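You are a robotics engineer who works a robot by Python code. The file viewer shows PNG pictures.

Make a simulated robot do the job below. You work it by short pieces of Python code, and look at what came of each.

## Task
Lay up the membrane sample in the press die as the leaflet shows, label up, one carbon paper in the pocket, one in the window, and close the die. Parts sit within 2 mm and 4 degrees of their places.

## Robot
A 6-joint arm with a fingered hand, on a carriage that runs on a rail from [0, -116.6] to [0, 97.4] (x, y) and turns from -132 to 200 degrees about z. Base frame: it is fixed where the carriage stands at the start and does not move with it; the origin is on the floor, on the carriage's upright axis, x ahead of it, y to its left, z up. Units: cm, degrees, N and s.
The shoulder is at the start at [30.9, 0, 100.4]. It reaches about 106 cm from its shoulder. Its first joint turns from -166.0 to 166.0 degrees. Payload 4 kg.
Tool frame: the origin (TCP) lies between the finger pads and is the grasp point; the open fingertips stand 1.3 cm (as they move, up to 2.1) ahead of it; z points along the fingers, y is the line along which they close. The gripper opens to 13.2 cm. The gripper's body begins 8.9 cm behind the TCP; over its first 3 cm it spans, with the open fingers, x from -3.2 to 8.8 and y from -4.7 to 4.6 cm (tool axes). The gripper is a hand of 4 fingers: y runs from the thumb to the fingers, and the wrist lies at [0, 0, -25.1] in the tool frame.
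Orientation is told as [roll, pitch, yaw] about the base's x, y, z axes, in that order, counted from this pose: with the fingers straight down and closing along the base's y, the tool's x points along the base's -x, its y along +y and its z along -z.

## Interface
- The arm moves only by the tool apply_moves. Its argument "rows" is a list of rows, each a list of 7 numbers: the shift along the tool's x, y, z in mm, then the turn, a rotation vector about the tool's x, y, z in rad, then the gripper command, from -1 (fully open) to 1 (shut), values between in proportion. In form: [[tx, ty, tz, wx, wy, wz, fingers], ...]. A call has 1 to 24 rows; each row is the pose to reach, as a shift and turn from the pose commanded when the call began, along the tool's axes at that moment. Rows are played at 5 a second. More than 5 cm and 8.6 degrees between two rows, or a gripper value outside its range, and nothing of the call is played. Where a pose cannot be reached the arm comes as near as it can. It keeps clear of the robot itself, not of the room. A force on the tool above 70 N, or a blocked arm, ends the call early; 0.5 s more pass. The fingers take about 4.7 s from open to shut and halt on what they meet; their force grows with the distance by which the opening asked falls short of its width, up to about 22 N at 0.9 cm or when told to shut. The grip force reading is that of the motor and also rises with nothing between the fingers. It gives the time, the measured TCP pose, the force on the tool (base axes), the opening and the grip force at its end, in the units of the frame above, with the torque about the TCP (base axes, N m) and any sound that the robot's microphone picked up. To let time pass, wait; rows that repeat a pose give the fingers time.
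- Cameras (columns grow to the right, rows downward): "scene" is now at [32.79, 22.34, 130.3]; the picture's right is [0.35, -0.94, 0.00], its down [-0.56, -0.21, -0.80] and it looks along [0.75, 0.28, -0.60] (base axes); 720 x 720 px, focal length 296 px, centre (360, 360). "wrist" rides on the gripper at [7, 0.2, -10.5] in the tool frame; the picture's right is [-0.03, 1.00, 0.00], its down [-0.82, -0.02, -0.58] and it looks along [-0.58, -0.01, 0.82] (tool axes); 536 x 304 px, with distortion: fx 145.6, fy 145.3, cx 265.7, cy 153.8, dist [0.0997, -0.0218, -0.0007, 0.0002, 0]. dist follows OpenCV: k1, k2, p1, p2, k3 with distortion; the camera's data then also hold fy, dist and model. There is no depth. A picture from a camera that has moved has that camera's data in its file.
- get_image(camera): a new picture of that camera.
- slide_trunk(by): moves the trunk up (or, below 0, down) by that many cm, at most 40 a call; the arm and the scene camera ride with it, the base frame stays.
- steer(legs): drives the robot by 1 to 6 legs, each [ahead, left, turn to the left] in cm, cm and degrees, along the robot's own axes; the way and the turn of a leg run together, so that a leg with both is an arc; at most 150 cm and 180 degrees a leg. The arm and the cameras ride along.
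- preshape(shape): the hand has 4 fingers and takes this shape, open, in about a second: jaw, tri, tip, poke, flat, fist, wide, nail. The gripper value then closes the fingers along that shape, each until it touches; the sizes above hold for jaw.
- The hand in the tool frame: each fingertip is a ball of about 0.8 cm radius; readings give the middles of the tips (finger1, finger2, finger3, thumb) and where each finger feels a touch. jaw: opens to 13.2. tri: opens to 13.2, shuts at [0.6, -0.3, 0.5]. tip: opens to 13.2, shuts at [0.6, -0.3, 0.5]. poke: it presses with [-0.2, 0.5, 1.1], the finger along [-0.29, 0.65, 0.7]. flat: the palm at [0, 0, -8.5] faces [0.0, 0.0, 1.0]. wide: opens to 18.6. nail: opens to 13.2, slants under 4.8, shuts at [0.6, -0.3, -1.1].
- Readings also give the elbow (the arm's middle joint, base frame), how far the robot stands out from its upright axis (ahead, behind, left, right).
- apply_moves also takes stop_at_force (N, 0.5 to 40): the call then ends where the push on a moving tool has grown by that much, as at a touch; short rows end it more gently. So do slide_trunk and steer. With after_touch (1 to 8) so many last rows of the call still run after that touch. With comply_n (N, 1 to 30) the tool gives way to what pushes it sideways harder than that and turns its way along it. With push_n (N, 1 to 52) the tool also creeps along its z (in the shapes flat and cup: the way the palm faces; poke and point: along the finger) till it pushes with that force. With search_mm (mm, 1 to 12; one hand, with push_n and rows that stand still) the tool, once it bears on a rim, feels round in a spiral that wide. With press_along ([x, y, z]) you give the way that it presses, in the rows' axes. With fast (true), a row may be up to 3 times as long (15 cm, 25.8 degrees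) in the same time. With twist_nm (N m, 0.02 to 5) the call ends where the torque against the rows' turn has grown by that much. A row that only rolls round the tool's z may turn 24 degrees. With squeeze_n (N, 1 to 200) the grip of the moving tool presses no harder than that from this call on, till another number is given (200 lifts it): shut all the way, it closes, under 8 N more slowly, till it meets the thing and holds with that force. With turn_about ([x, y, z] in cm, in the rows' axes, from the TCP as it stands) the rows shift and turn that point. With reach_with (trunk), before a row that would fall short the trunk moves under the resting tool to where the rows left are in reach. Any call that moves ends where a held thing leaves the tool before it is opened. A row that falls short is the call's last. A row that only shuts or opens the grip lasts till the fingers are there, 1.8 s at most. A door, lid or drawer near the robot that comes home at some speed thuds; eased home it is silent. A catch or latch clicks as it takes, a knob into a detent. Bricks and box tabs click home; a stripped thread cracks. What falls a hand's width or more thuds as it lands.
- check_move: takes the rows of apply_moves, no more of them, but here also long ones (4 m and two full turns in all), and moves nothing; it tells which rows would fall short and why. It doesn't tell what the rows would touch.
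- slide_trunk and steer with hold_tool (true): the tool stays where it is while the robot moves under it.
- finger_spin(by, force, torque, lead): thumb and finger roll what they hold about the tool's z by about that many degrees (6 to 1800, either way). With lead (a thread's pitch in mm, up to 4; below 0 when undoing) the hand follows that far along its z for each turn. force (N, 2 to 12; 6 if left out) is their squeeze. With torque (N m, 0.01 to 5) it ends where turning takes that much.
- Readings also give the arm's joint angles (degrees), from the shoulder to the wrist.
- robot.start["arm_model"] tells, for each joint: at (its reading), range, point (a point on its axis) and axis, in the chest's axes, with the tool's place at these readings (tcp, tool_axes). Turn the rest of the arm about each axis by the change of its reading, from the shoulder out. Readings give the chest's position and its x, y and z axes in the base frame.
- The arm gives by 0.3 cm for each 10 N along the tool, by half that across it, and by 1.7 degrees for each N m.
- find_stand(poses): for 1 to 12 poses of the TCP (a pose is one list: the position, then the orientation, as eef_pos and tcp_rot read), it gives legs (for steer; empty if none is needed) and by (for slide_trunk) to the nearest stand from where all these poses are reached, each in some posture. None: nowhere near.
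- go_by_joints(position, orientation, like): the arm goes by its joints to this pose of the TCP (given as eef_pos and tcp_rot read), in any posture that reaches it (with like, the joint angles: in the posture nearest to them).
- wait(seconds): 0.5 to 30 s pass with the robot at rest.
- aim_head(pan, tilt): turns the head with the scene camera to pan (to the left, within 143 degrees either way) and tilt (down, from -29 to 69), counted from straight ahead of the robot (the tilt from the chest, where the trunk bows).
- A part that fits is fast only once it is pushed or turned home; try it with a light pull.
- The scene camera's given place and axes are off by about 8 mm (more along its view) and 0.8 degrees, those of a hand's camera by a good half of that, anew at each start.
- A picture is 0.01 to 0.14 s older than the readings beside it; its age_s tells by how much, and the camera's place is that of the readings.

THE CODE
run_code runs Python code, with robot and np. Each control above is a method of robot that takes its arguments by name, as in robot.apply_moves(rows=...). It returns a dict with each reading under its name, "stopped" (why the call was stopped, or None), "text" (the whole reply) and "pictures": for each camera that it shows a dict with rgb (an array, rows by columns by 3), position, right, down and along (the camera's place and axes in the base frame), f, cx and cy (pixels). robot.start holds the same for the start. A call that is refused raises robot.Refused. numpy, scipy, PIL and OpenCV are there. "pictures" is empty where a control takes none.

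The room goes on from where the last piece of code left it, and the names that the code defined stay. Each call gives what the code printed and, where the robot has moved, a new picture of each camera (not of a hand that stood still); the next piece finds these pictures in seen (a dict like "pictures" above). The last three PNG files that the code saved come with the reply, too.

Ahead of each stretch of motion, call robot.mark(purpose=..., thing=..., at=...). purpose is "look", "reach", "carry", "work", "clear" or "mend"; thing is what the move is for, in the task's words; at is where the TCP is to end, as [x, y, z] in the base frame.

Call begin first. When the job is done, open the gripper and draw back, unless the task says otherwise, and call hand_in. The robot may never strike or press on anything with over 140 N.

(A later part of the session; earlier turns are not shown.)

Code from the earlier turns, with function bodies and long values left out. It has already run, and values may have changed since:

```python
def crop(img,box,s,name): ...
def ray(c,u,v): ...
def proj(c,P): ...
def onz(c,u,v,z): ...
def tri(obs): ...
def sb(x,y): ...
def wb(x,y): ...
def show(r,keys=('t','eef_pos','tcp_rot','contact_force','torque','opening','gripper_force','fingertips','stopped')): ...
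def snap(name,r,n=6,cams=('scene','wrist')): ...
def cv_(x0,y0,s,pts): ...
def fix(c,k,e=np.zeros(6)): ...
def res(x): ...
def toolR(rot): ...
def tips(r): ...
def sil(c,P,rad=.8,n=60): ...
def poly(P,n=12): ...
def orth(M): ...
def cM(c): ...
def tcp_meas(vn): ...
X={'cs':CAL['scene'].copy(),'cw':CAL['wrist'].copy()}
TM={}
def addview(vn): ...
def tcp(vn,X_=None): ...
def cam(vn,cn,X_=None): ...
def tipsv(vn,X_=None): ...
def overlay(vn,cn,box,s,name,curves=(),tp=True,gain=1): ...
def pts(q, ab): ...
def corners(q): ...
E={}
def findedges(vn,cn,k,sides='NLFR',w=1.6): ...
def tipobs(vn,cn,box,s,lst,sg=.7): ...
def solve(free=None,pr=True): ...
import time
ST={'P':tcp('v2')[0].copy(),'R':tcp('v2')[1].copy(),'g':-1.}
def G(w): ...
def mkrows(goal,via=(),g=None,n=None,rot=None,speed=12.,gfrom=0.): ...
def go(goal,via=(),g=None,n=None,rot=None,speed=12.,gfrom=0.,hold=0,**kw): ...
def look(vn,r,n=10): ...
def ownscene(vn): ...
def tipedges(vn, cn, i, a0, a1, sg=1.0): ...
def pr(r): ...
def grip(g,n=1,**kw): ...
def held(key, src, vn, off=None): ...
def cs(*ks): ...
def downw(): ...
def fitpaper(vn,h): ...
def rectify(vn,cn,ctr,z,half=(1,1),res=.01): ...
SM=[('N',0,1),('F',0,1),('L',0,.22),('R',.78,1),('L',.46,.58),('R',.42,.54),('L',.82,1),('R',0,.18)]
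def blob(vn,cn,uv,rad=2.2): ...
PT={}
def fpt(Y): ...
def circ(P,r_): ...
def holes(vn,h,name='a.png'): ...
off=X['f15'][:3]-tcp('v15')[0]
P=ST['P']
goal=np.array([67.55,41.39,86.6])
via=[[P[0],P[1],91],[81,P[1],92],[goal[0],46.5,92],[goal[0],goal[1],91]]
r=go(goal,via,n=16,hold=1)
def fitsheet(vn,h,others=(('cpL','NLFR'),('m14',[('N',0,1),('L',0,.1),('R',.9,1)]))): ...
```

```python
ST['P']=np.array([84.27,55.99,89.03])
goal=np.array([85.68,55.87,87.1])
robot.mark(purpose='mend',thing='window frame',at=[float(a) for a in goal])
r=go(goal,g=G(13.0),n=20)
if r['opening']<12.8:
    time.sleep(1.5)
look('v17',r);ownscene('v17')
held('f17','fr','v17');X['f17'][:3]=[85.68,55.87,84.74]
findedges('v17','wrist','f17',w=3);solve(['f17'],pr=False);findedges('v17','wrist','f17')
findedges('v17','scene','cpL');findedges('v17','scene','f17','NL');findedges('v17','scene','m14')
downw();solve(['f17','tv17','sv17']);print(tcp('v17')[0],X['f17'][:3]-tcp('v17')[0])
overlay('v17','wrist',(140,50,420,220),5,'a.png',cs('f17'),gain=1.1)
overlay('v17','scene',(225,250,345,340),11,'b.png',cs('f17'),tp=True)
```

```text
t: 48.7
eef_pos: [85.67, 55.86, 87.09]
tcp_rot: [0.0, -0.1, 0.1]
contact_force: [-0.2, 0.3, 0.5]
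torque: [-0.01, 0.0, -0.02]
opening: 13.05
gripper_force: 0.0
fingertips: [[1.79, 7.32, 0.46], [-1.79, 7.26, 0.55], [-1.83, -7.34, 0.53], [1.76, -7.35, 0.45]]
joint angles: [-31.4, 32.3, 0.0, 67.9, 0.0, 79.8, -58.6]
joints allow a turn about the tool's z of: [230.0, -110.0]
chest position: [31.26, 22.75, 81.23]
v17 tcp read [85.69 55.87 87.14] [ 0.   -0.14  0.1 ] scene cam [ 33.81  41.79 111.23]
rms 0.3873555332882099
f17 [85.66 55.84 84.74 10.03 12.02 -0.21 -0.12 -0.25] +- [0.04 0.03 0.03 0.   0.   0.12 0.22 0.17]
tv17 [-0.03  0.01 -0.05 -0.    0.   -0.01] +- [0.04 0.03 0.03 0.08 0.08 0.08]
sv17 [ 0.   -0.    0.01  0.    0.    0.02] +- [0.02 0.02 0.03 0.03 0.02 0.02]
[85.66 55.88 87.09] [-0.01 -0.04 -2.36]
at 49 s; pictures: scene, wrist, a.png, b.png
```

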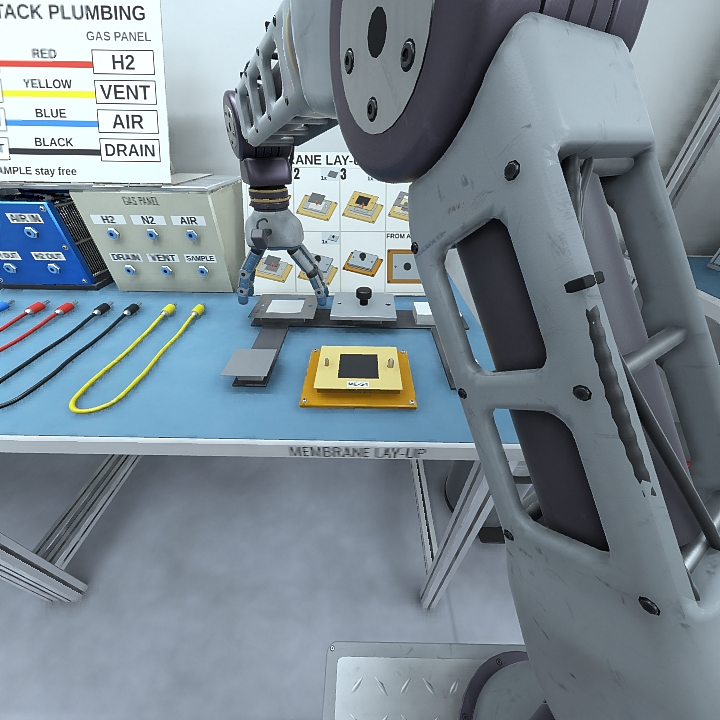

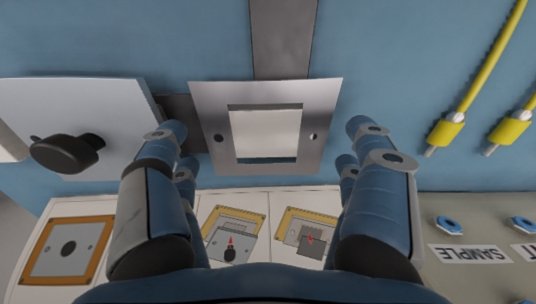

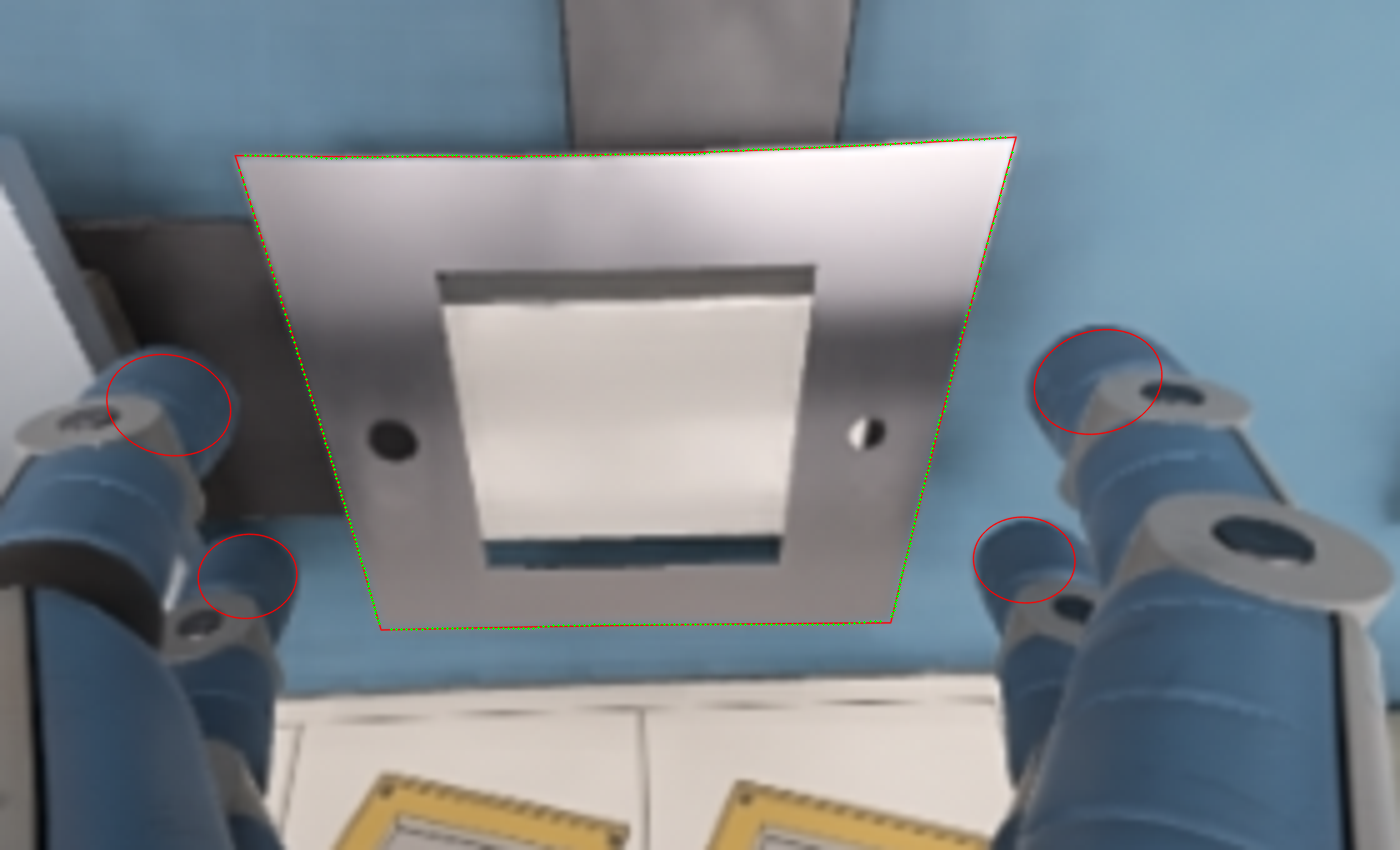

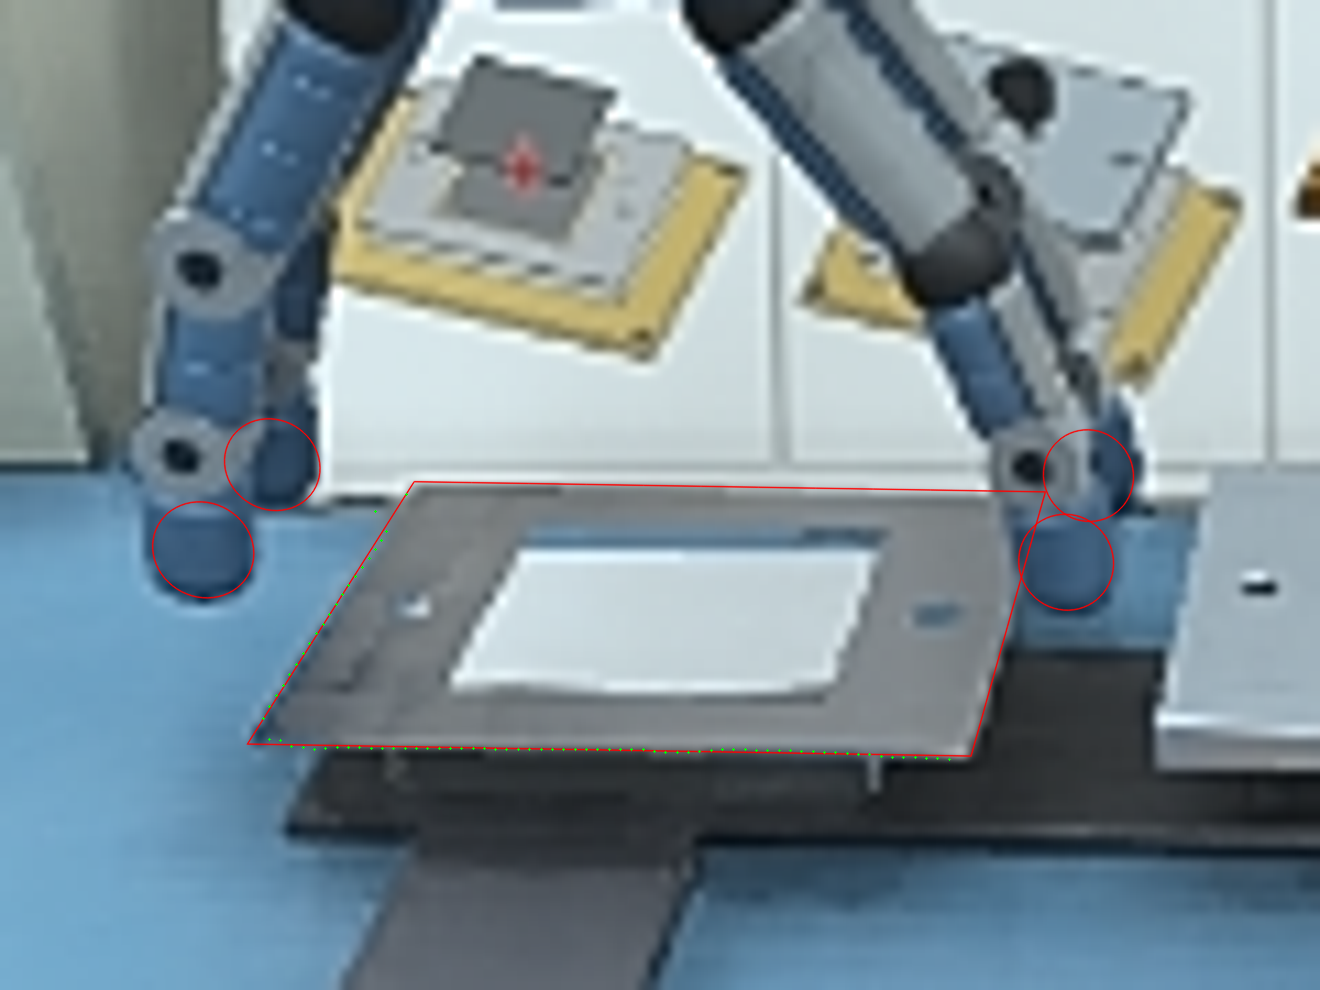

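```python
ST['P']=tcp('v17')[0].copy();P=ST['P']
goal=P+[-.01,-.04,-2.22]
robot.mark(purpose='mend',thing='window frame',at=[float(a) for a in goal])
r=go(goal,n=4,stop_at_force=4)
if not r['stopped']:r=grip(1,squeeze_n=2.5)
look('v18',r);ownscene('v18')
held('f18','fr','v18');X['f18'][:3]=X['f17'][:3];findedges('v18','wrist','f18',SM,w=3);solve(['f18'],pr=False);findedges('v18','wrist','f18',SM);downw();solve(['f18'])
off=X['f18'][:3]-tcp('v18')[0];print(off)
overlay('v18','wrist',(140,50,420,220),5,'a.png',cs('f18'),gain=1.1)
```

```text
t: 50.2
eef_pos: [85.66, 55.79, 84.86]
tcp_rot: [0.0, -0.1, 0.1]
contact_force: [-0.8, 0.1, -0.2]
torque: [-0.01, 0.0, 0.0]
opening: 13.05
gripper_force: 0.1
fingertips: [[1.79, 7.32, 0.46], [-1.79, 7.26, 0.55], [-1.83, -7.34, 0.53], [1.76, -7.35, 0.45]]
joint angles: [-31.3, 32.6, 0.0, 71.0, 0.0, 76.5, -58.7]
joints allow a turn about the tool's z of: [230.0, -110.0]
chest position: [31.26, 22.74, 81.23]
t: 51.5
eef_pos: [85.66, 55.8, 84.88]
tcp_rot: [0.0, -0.1, 0.1]
contact_force: [0.1, 0.6, -0.2]
mean force: [0.03, 0.1, -0.37]
torque: [-0.04, -0.02, -0.04]
opening: 11.82
gripper_force: 2.1
fingertips: [[1.71, 6.48, 0.55], [-1.81, 6.6, 0.67], [-1.75, -6.63, 0.6], [1.8, -6.67, 0.57]]
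touch: [[1.8, 5.88, -0.07], [-1.76, 5.88, -0.06], [-1.83, -6.07, -0.03], [1.81, -6.12, -0.02]]
chest position: [31.26, 22.74, 81.23]
v18 tcp read [85.68 55.85 84.79] [ 0.01 -0.13  0.09] scene cam [ 33.81  41.79 111.23]
rms 0.3824303095520737
f18 [85.7  55.78 84.78 10.02 12.02  0.01  0.26  0.  ] +- [0.01 0.01 0.01 0.   0.   0.06 0.2  0.09]
[ 0.02 -0.07 -0.01]
at 52 s; pictures: scene, wrist, a.png
```

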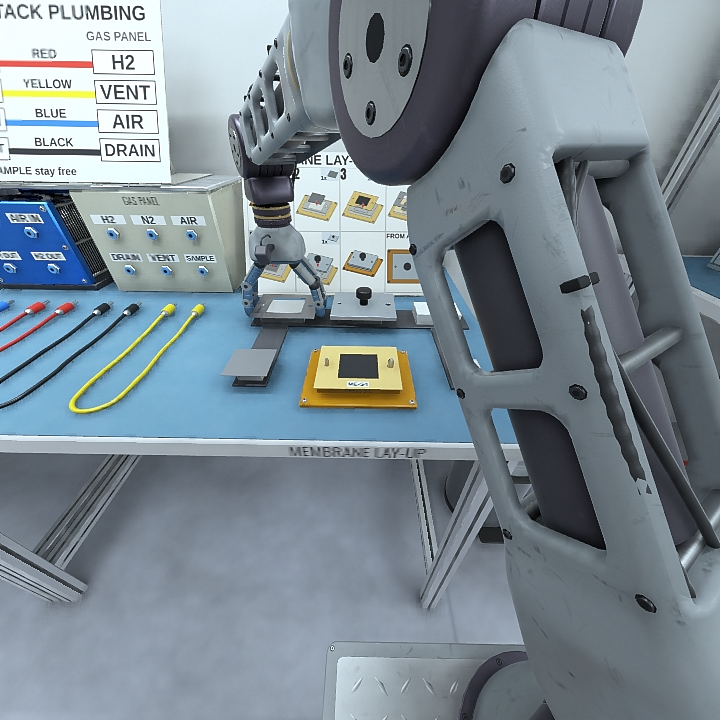

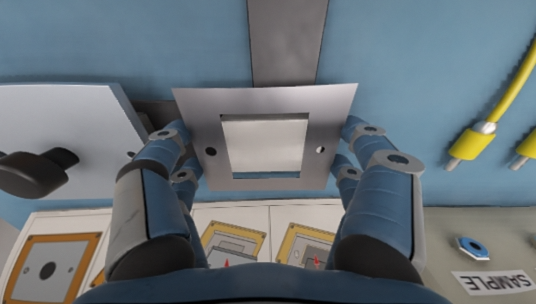

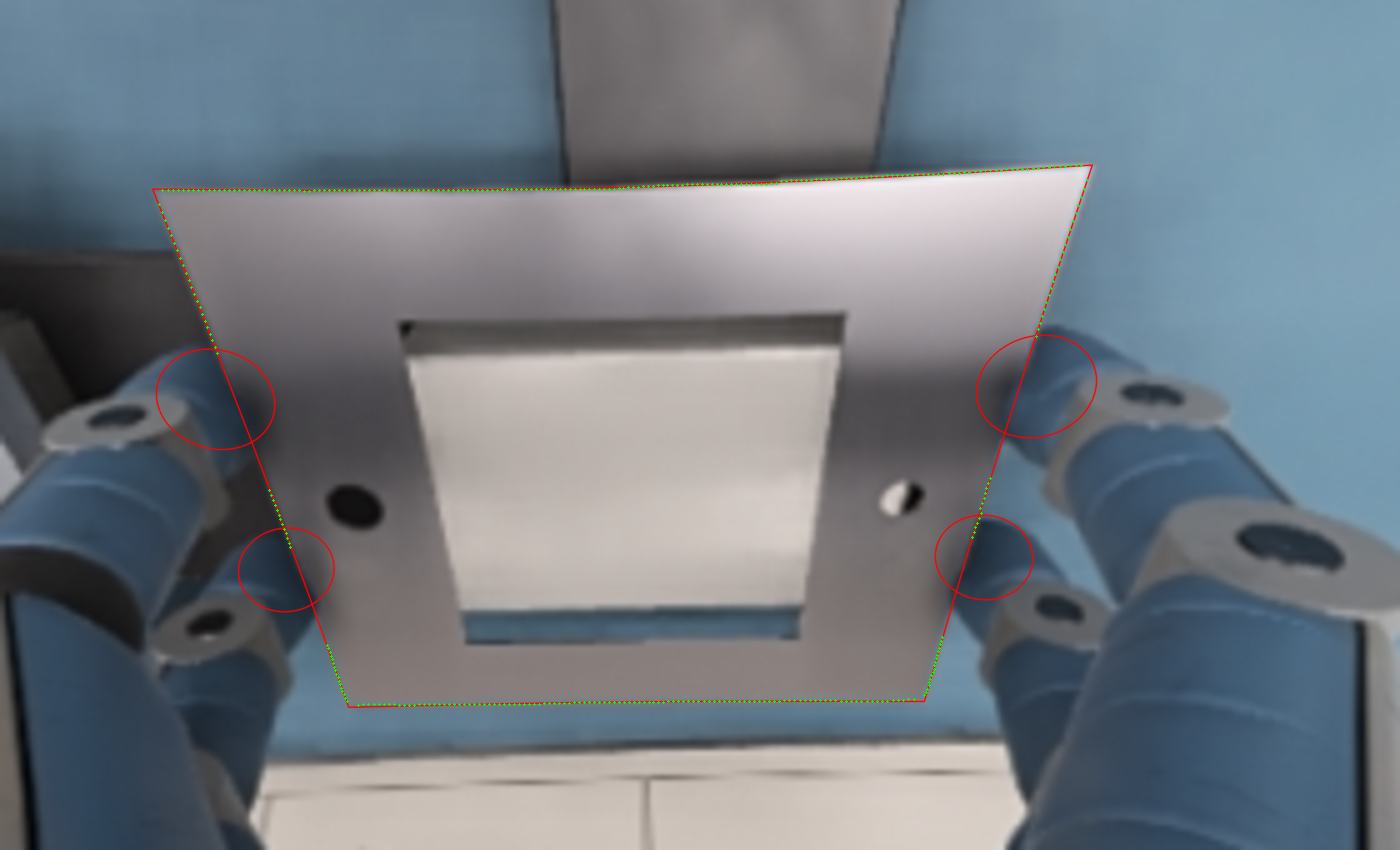

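```python
P=ST['P'];goal=P+[0,0,1.5]
robot.mark(purpose='carry',thing='window frame',at=[float(a) for a in goal])
r=go(goal,n=4)
look('v19',r,n=5);ownscene('v19')
held('f19','fr','v19',off);findedges('v19','wrist','f19',SM,w=3);solve(['f19'],pr=False);findedges('v19','wrist','f19',SM);downw();solve(['f19'])
off=X['f19'][:3]-tcp('v19')[0];print(off)
overlay('v19','wrist',(140,50,420,220),5,'a.png',cs('f19'),gain=1.1)
```

```text
t: 52.7
eef_pos: [85.57, 55.86, 86.4]
tcp_rot: [0.0, -0.1, 0.1]
contact_force: [0.8, -0.2, -0.1]
torque: [-0.01, -0.01, 0.01]
opening: 11.82
gripper_force: 2.7
fingertips: [[1.71, 6.48, 0.55], [-1.81, 6.6, 0.67], [-1.75, -6.63, 0.6], [1.8, -6.67, 0.57]]
touch: [[1.79, 5.87, -0.05], [-1.78, 5.92, 0.1], [-1.74, -6.07, -0.01], [1.73, -6.12, 0.04]]
joint angles: [-31.3, 32.2, 0.0, 69.1, 0.0, 78.7, -58.7]
joints allow a turn about the tool's z of: [230.0, -110.0]
chest position: [31.26, 22.74, 81.23]
v19 tcp read [85.6  55.86 86.44] [-0.03 -0.16  0.05] scene cam [ 33.81  41.78 111.23]
rms 0.381388512021041
f19 [85.63 55.88 86.42 10.03 12.01 -0.02 -1.25 -0.61] +- [0.01 0.01 0.01 0.01 0.01 0.06 0.21 0.09]
[ 0.03  0.02 -0.02]
at 53 s; pictures: scene, wrist, a.png
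```

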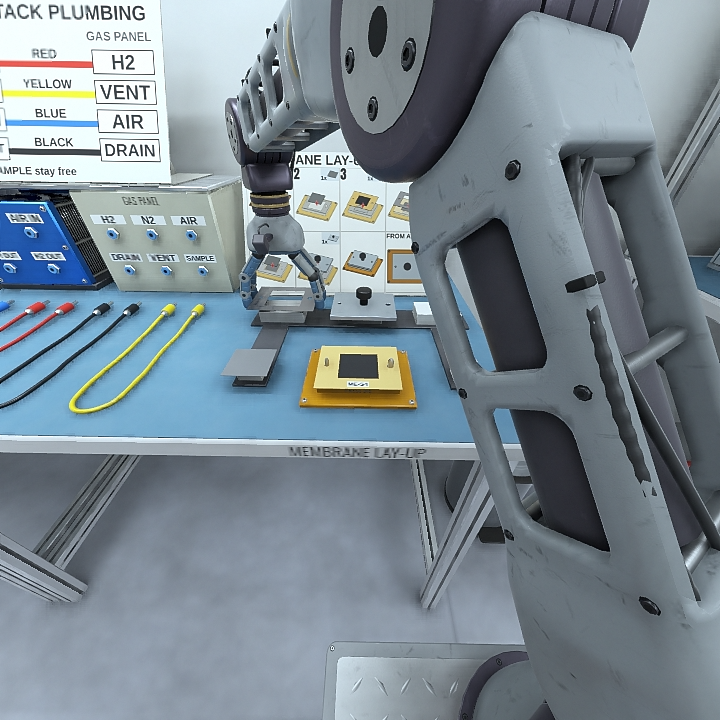

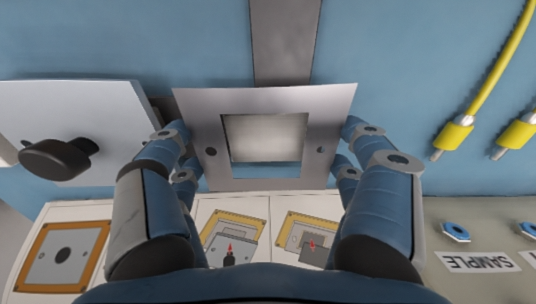

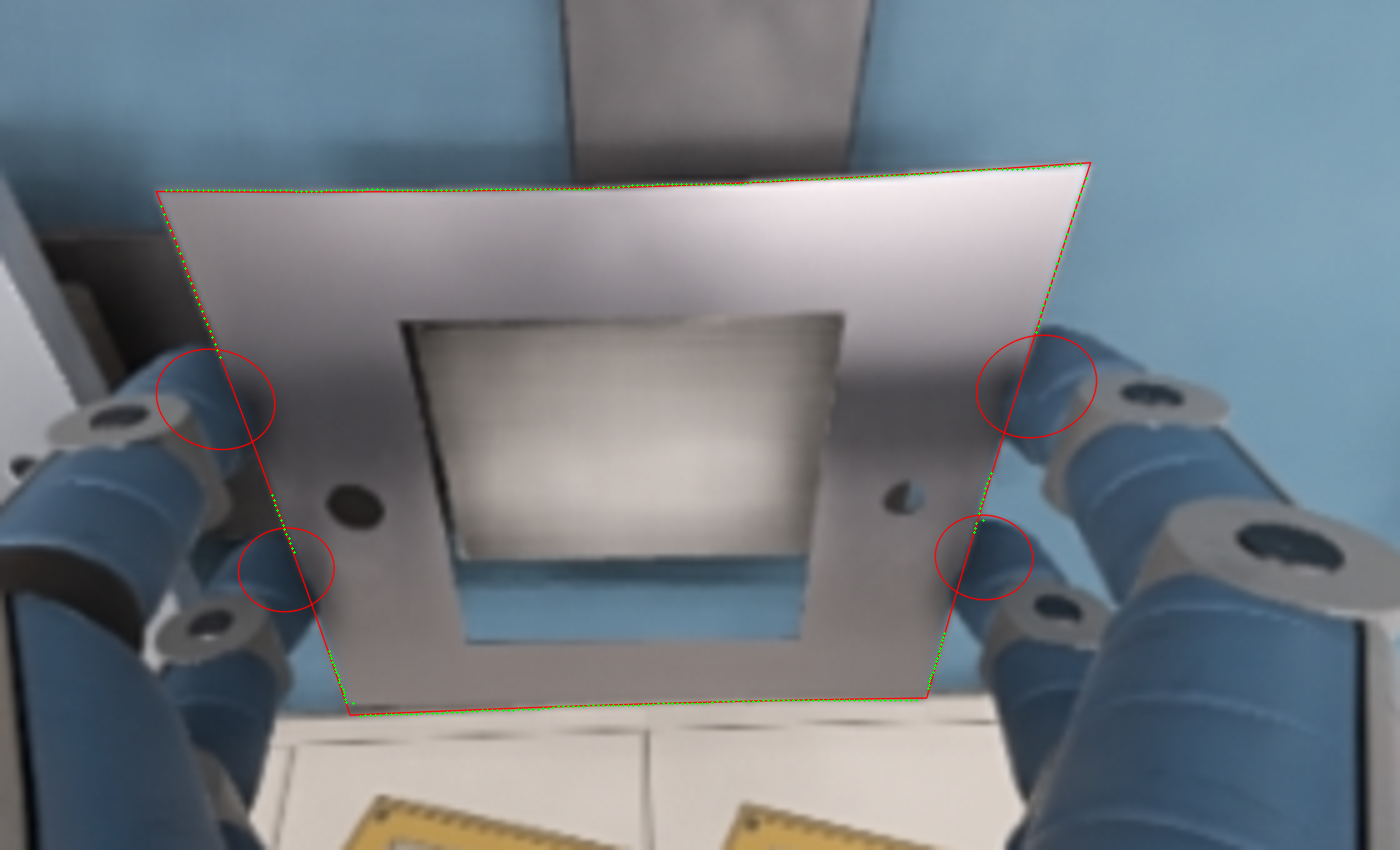

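```python
del E['v19','wrist','f19']
off=X['f18'][:3]-tcp('v18')[0]
ST['P']=np.array([85.64,55.85,86.38]);P=ST['P']
goal=np.array([67.55,41.43,86.08])
via=[[P[0],P[1],90],[81,P[1],90.5],[goal[0],46.5,91],[goal[0],goal[1],91]]
print((np.array(mkrows(goal,via,n=17))[:,:3]/10@ST['R'].T+P)[-7:])
robot.mark(purpose='carry',thing='window frame',at=[float(a) for a in goal])
r=go(goal,via,n=17,hold=1)
assert not r['stopped']
look('v20',r);ownscene('v20');held('f20','fr','v20',off)
fitsheet('v20','f20')
overlay('v20','wrist',(140,40,400,210),5.5,'a.png',cs('f20'),gain=1.1,tp=False)
overlay('v20','scene',(290,310,430,420),9,'b.png',cs('f20'),tp=False)
holes('v20','f20','c.png')
```

```text
[[70.46 45.99 90.19]
 [69.09 44.36 89.8 ]
 [68.12 42.9  89.11]
 [67.66 41.91 88.06]
 [67.56 41.51 87.01]
 [67.55 41.43 86.32]
 [67.55 41.43 86.08]]
t: 56.5
eef_pos: [67.61, 41.55, 86.09]
tcp_rot: [0.0, -0.1, 0.1]
contact_force: [0.4, 0.7, -1.1]
torque: [0.05, 0.01, -0.03]
opening: 11.82
gripper_force: 2.2
fingertips: [[1.71, 6.48, 0.55], [-1.81, 6.6, 0.67], [-1.75, -6.63, 0.6], [1.8, -6.67, 0.57]]
touch: [[1.78, 5.94, -0.03], [-1.76, 5.84, 0.04], [-1.83, -6.22, 0.05], [1.82, -6.07, -0.05]]
joint angles: [-27.3, 1.5, 0.0, 113.7, 0.0, 64.8, -62.7]
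joints allow a turn about the tool's z of: [230.0, -110.0]
chest position: [31.26, 22.75, 81.23]
v20 tcp read [67.58 41.55 86.04] [-0.03 -0.09  0.13] scene cam [ 33.81  41.79 111.23]
rms 0.39301795938177075
f20 [67.58 41.4  86.01 10.03 12.02  0.14  0.29 -0.06] +- [0.01 0.01 0.01 0.   0.   0.06 0.14 0.08]
tv20 [-0.02 -0.07 -0.01 -0.   -0.09 -0.06] +- [0.01 0.01 0.01 0.07 0.05 0.04]
sv20 [ 0.04 -0.    0.01 -0.01 -0.   -0.  ] +- [0.03 0.02 0.03 0.03 0.02 0.03]
tcp [67.56 41.47 86.02] sheet-tcp [ 0.02 -0.07 -0.01] sheet-die [-0.01  0.07  1.7 ] 0.11880452560105825
at 57 s; pictures: scene, wrist, a.png, b.png, c.png
```

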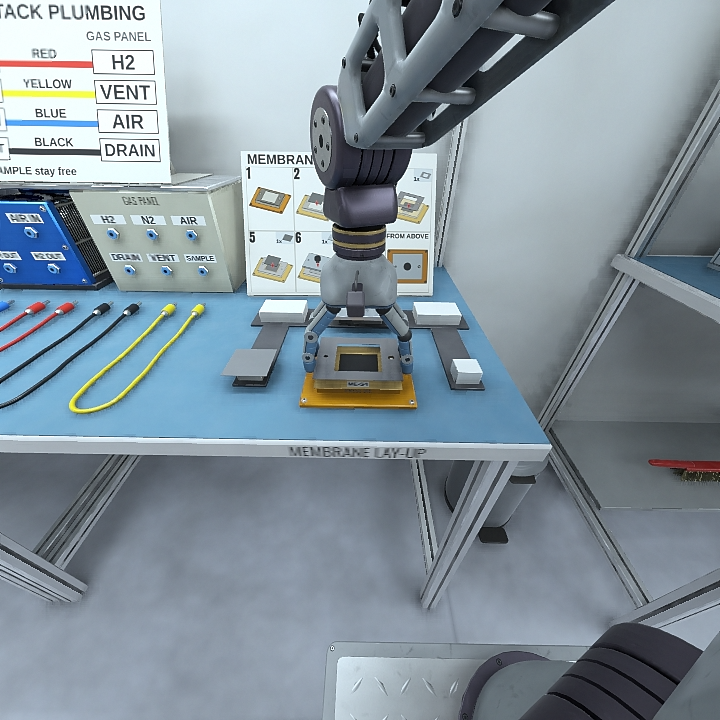

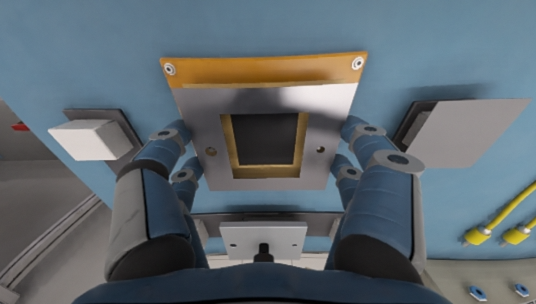

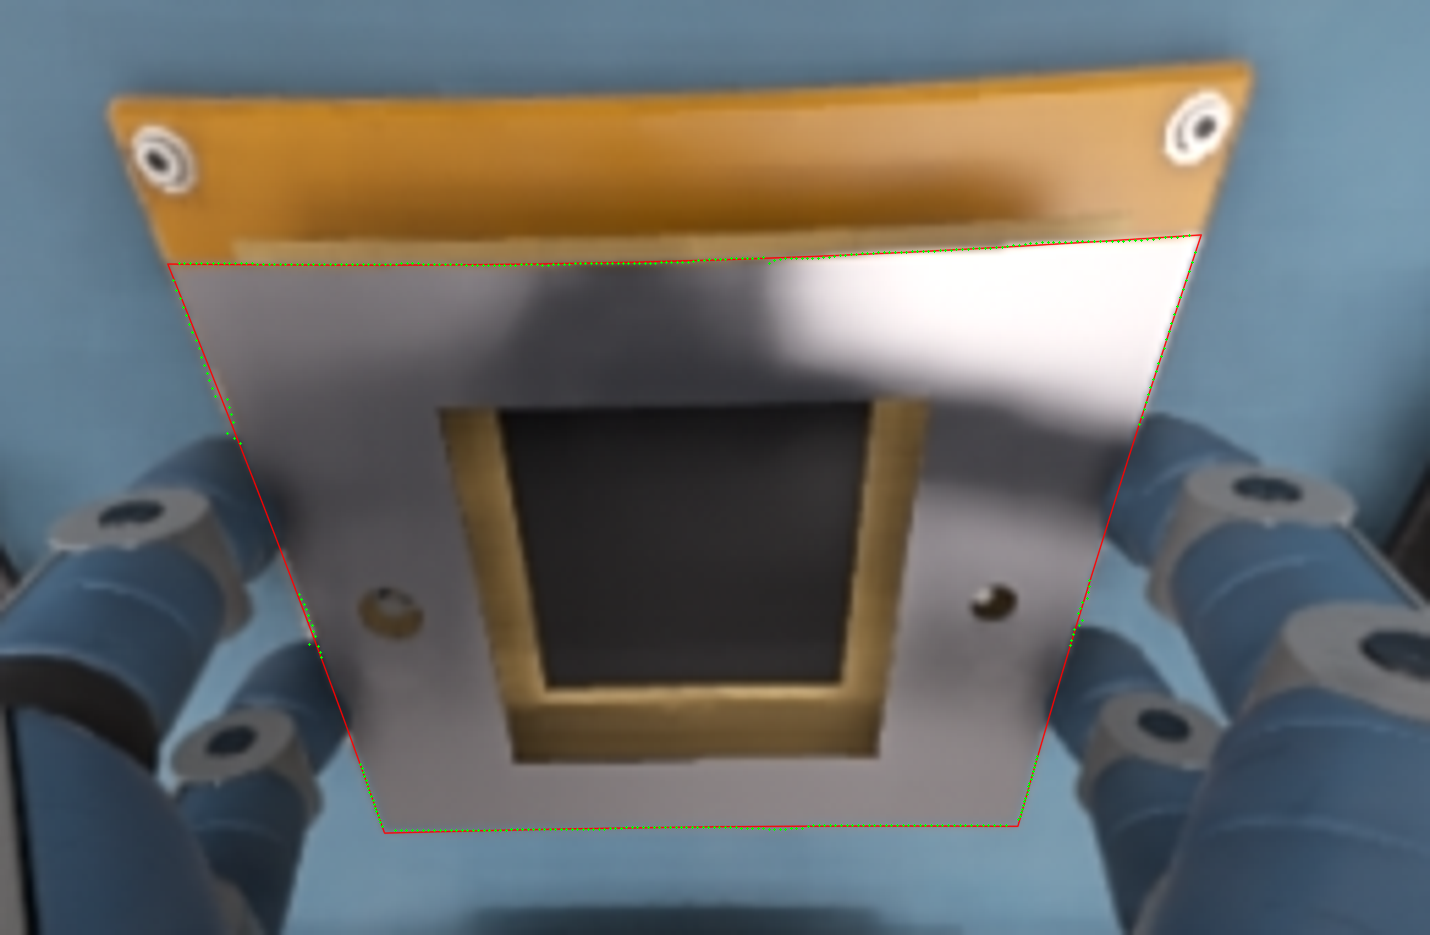

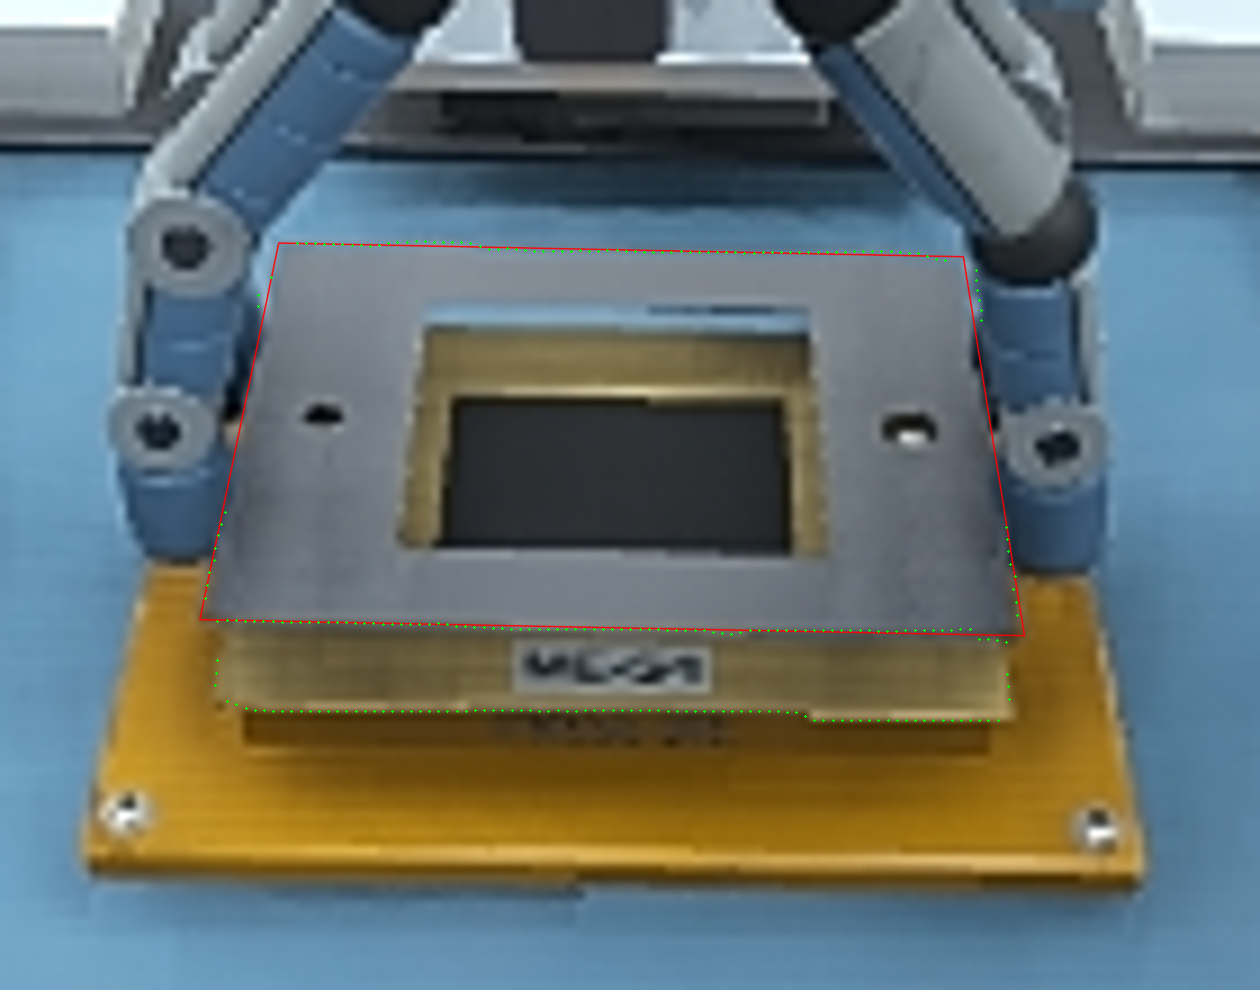

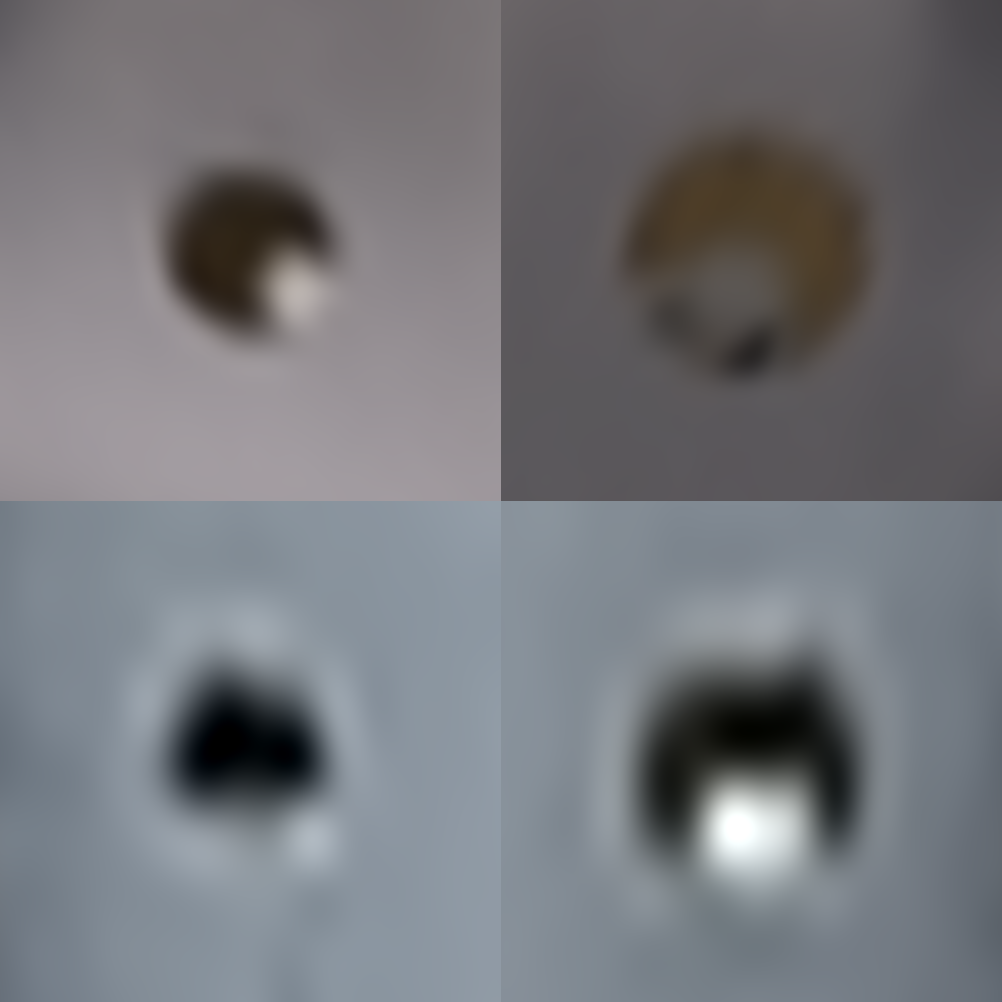

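```python
ST['P']=tcp('v20')[0].copy();P=ST['P']
goal=P+[.03,-.06,-1.52]
robot.mark(purpose='carry',thing='window frame',at=[float(a) for a in goal])
r=go(goal,[P+[.03,-.06,-.1]],n=7,stop_at_force=3,hold=1)
look('v21',r);ownscene('v21');held('f21','fr','v21',off);fitsheet('v21','f21',(('cpL','NLFR'),))
overlay('v21','wrist',(140,40,400,210),5.5,'a.png',cs('f21'),gain=1.1,tp=False)
overlay('v21','scene',(290,320,430,420),9,'b.png',[],tp=False)
```

```text
t: 58.4
eef_pos: [67.55, 41.52, 84.4]
tcp_rot: [0.0, -0.1, 0.1]
contact_force: [-0.1, -0.3, 0.2]
torque: [0.0, -0.02, -0.01]
opening: 11.82
gripper_force: 2.5
fingertips: [[1.71, 6.48, 0.55], [-1.81, 6.6, 0.67], [-1.8, -6.63, 0.52], [1.74, -6.75, 0.6]]
touch: [[1.85, 5.9, 0.16], [-1.75, 5.96, 0.03], [-1.81, -6.13, 0.06], [1.76, -6.13, -0.09]]
joint angles: [-27.3, 2.3, 0.0, 115.3, 0.0, 62.4, -62.7]
joints allow a turn about the tool's z of: [230.0, -110.0]
chest position: [31.26, 22.74, 81.23]
v21 tcp read [67.51 41.46 84.42] [-0.05 -0.1   0.05] scene cam [ 33.81  41.78 111.23]
rms 0.4001824761057282
f21 [67.54 41.38 84.42 10.02 12.02 -0.01 -0.18 -0.38] +- [0.01 0.01 0.01 0.   0.01 0.07 0.15 0.09]
tv21 [ 0.05 -0.01  0.03 -0.04 -0.15  0.02] +- [0.01 0.01 0.01 0.08 0.06 0.04]
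sv21 [ 0.08  0.01 -0.02 -0.01 -0.01 -0.01] +- [0.03 0.02 0.03 0.03 0.03 0.03]
tcp [67.56 41.46 84.45] sheet-tcp [-0.02 -0.07 -0.03] sheet-die [-0.05  0.05  0.11] -0.032257876775799936
at 58 s; pictures: scene, wrist, a.png, b.png
```

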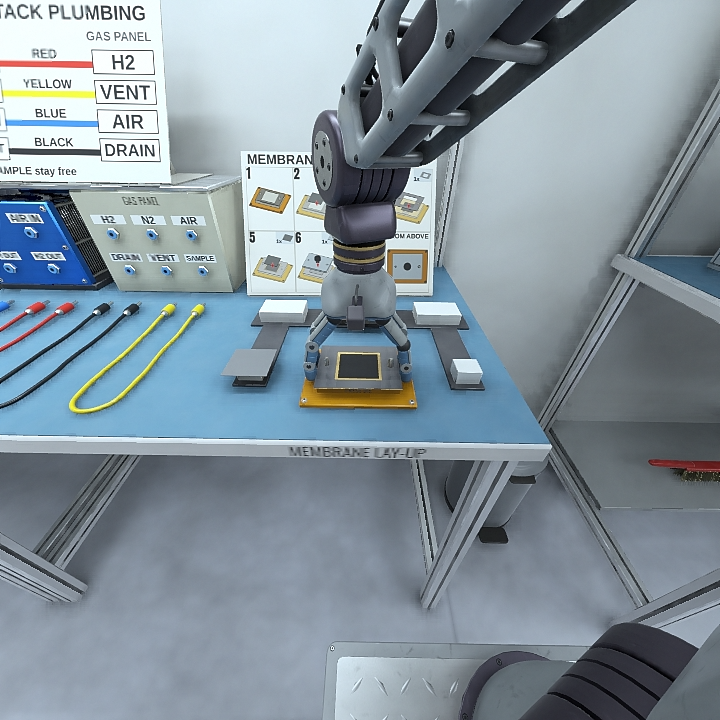

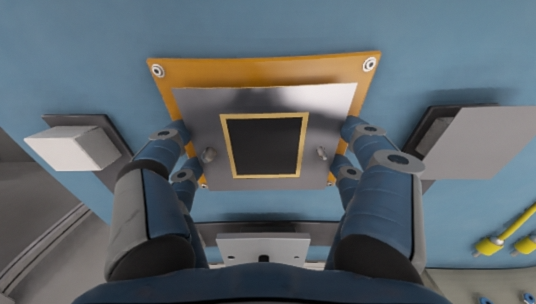

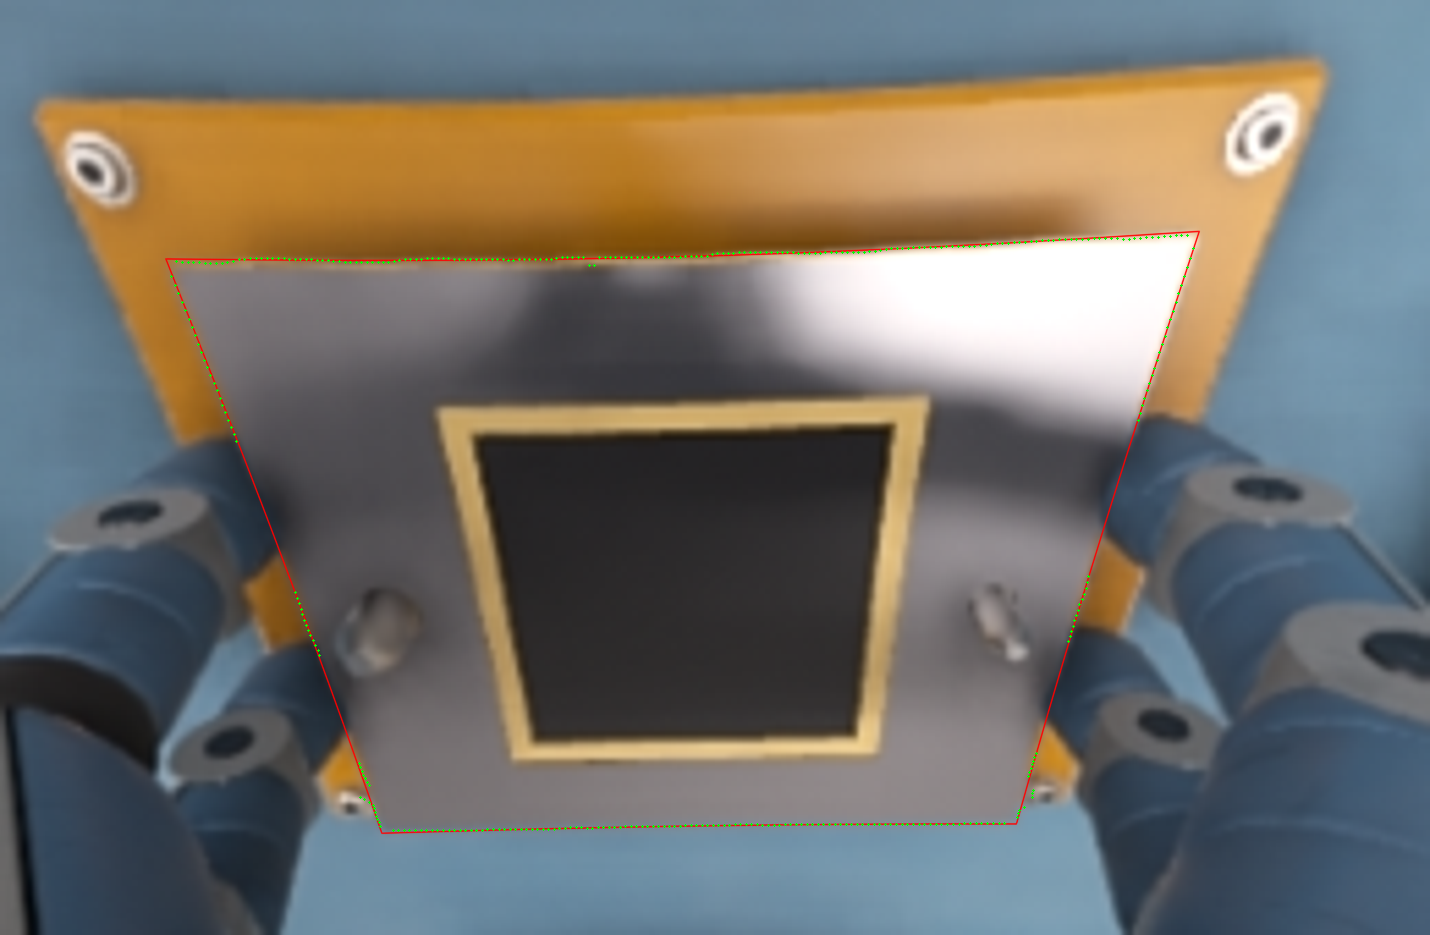

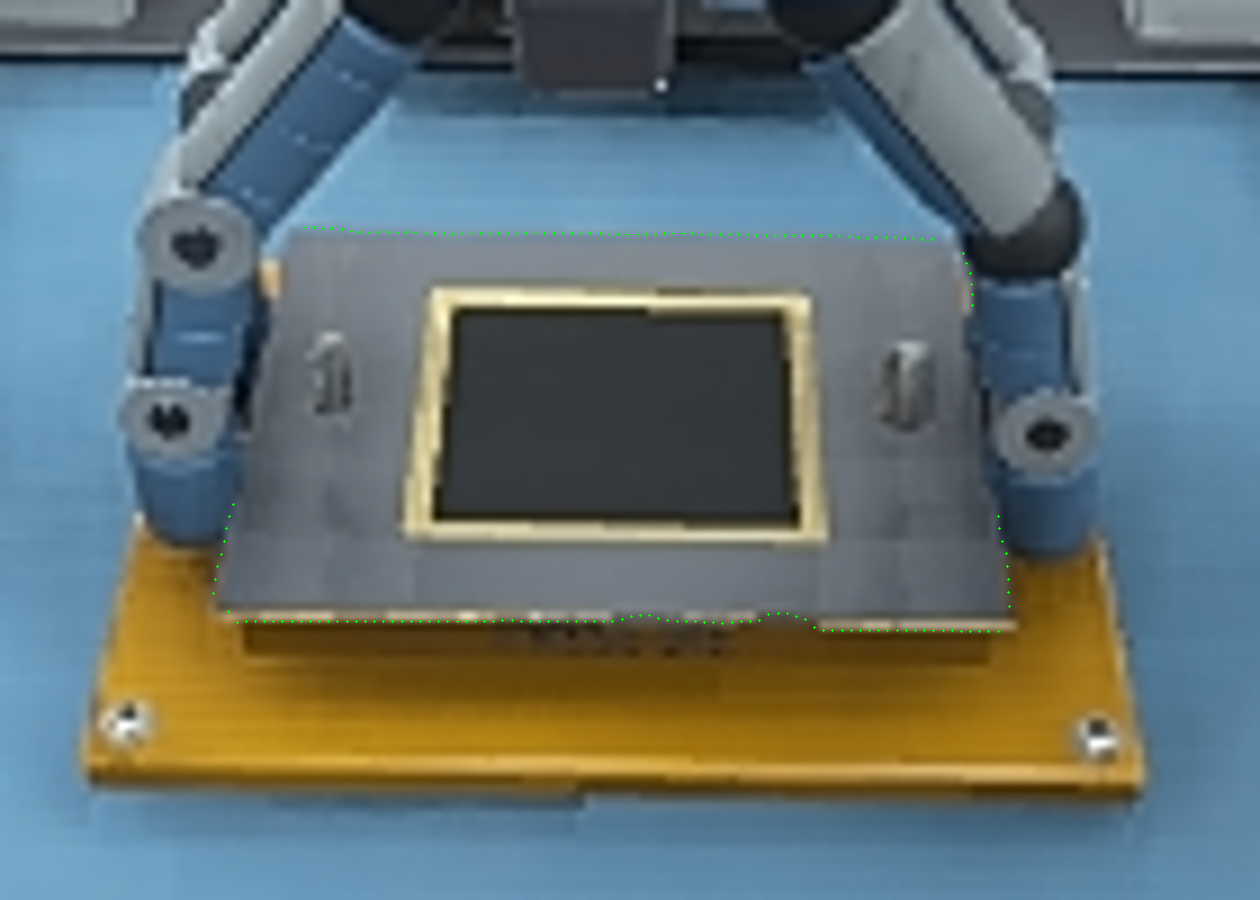

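```python
robot.mark(purpose='clear',thing='window frame',at=[67.55,41.46,84.44])
r=grip(G(12.9))
look('v22',r);ownscene('v22')
ST['P']=np.array([67.56,41.45,84.46]);P=ST['P']
goal=np.array([67.58,57.32,87.4])
via=[[P[0],P[1],90],[P[0],P[1],91],[P[0],P[1]+2,91],[goal[0],goal[1],92]]
rows=mkrows(goal,via,G(7.5),16,gfrom=.2);print(np.c_[np.array(rows)[:,:3]/10@ST['R'].T+P,np.array(rows)[:,6]])
robot.mark(purpose='reach',thing='carbon paper',at=[float(a) for a in goal])
r=go(goal,via,G(7.5),16,gfrom=.2)
look('v23',r);ownscene('v23')
findedges('v23','wrist','cpL',w=3);solve(['tv23'],pr=False);findedges('v23','wrist','cpL')
X['win']=np.array([67.6,41.38,84.42,6.6,6.6,0])
for k in('kR','kL'):PT['v22',k]=blob('v22','wrist',PT['v21',k])
X['tv22']=X['tv21']+np.r_[TM['v21'][0]-TM['v22'][0],0,0,0]
findedges('v22','wrist','win',w=1.5);findedges('v22','wrist','top','LR');findedges('v23','scene','win',w=1);findedges('v23','scene','top','LFR')
downw();solve(['tv23','sv23','win','tv22']);print(tcp('v23')[0],X['cpL'][:3]-tcp('v23')[0])
overlay('v23','wrist',(20,50,380,220),4,'a.png',cs('cpL'),gain=1.2)
overlay('v23','scene',(190,290,430,420),6,'b.png',[],tp=False)
overlay('v22','wrist',(140,40,400,210),5,'c.png',cs('win'),gain=1.1,tp=False)
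```

```text
t: 59.6
eef_pos: [67.55, 41.52, 84.36]
tcp_rot: [0.0, -0.1, 0.1]
contact_force: [-0.3, -0.1, 0.0]
mean force: [-0.11, -0.16, 0.45]
torque: [0.03, 0.01, 0.0]
opening: 12.96
gripper_force: 0.1
fingertips: [[1.81, 7.26, 0.55], [-1.82, 7.18, 0.58], [-1.81, -7.19, 0.55], [1.78, -7.31, 0.49]]
chest position: [31.26, 22.74, 81.23]
v22 tcp read [67.52 41.46 84.38] [-0.04 -0.09  0.06] scene cam [ 33.81  41.79 111.23]
[[67.56 41.45 84.67 -0.95]
 [67.56 41.45 85.3  -0.95]
 [67.56 41.46 86.31 -0.95]
 [67.56 41.53 87.68 -0.95]
 [67.56 41.98 89.27 -0.14]
 [67.56 43.5  90.35 -0.14]
 [67.56 45.52 90.74 -0.14]
 [67.57 47.66 90.84 -0.14]
 [67.57 49.8  90.76 -0.14]
 [67.57 51.85 90.54 -0.14]
 [67.57 53.72 90.18 -0.14]
 [67.58 55.3  89.66 -0.14]
 [67.58 56.48 88.98 -0.14]
 [67.58 57.13 88.21 -0.14]
 [67.58 57.31 87.61 -0.14]
 [67.58 57.32 87.4  -0.14]]
t: 63.1
eef_pos: [67.64, 57.35, 87.39]
tcp_rot: [0.0, -0.1, 0.1]
contact_force: [-0.2, -0.2, -1.0]
torque: [-0.02, 0.02, 0.04]
opening: 7.53
gripper_force: 0.1
fingertips: [[1.79, 4.45, 0.53], [-1.77, 4.59, 0.48], [-1.79, -4.52, 0.51], [1.77, -4.59, 0.46]]
joint angles: [-43.6, 13.0, 0.0, 97.0, 0.0, 70.0, -46.4]
joints allow a turn about the tool's z of: [210.0, -120.0]
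chest position: [31.26, 22.74, 81.23]
v23 tcp read [67.68 57.33 87.42] [ 0.   -0.12  0.06] scene cam [ 33.81  41.78 111.23]
rms 0.40122190571104105
tv23 [-0.15 -0.05  0.05 -0.01 -0.03 -0.  ] +- [0.01 0.01 0.02 0.08 0.08 0.07]
sv23 [-0.01 -0.01  0.   -0.04  0.    0.02] +- [0.03 0.02 0.03 0.03 0.02 0.03]
win [67.62 41.37 84.31  6.57  6.59 -0.  ] +- [0.03 0.01 0.04 0.03 0.02 0.11]
tv22 [ 0.05 -0.    0.04 -0.03 -0.13  0.01] +- [0.01 0.01 0.01 0.08 0.06 0.04]
[67.53 57.28 87.47] [ 0.05  0.02 -2.69]
at 63 s; pictures: scene, wrist, a.png, b.png, c.png
```

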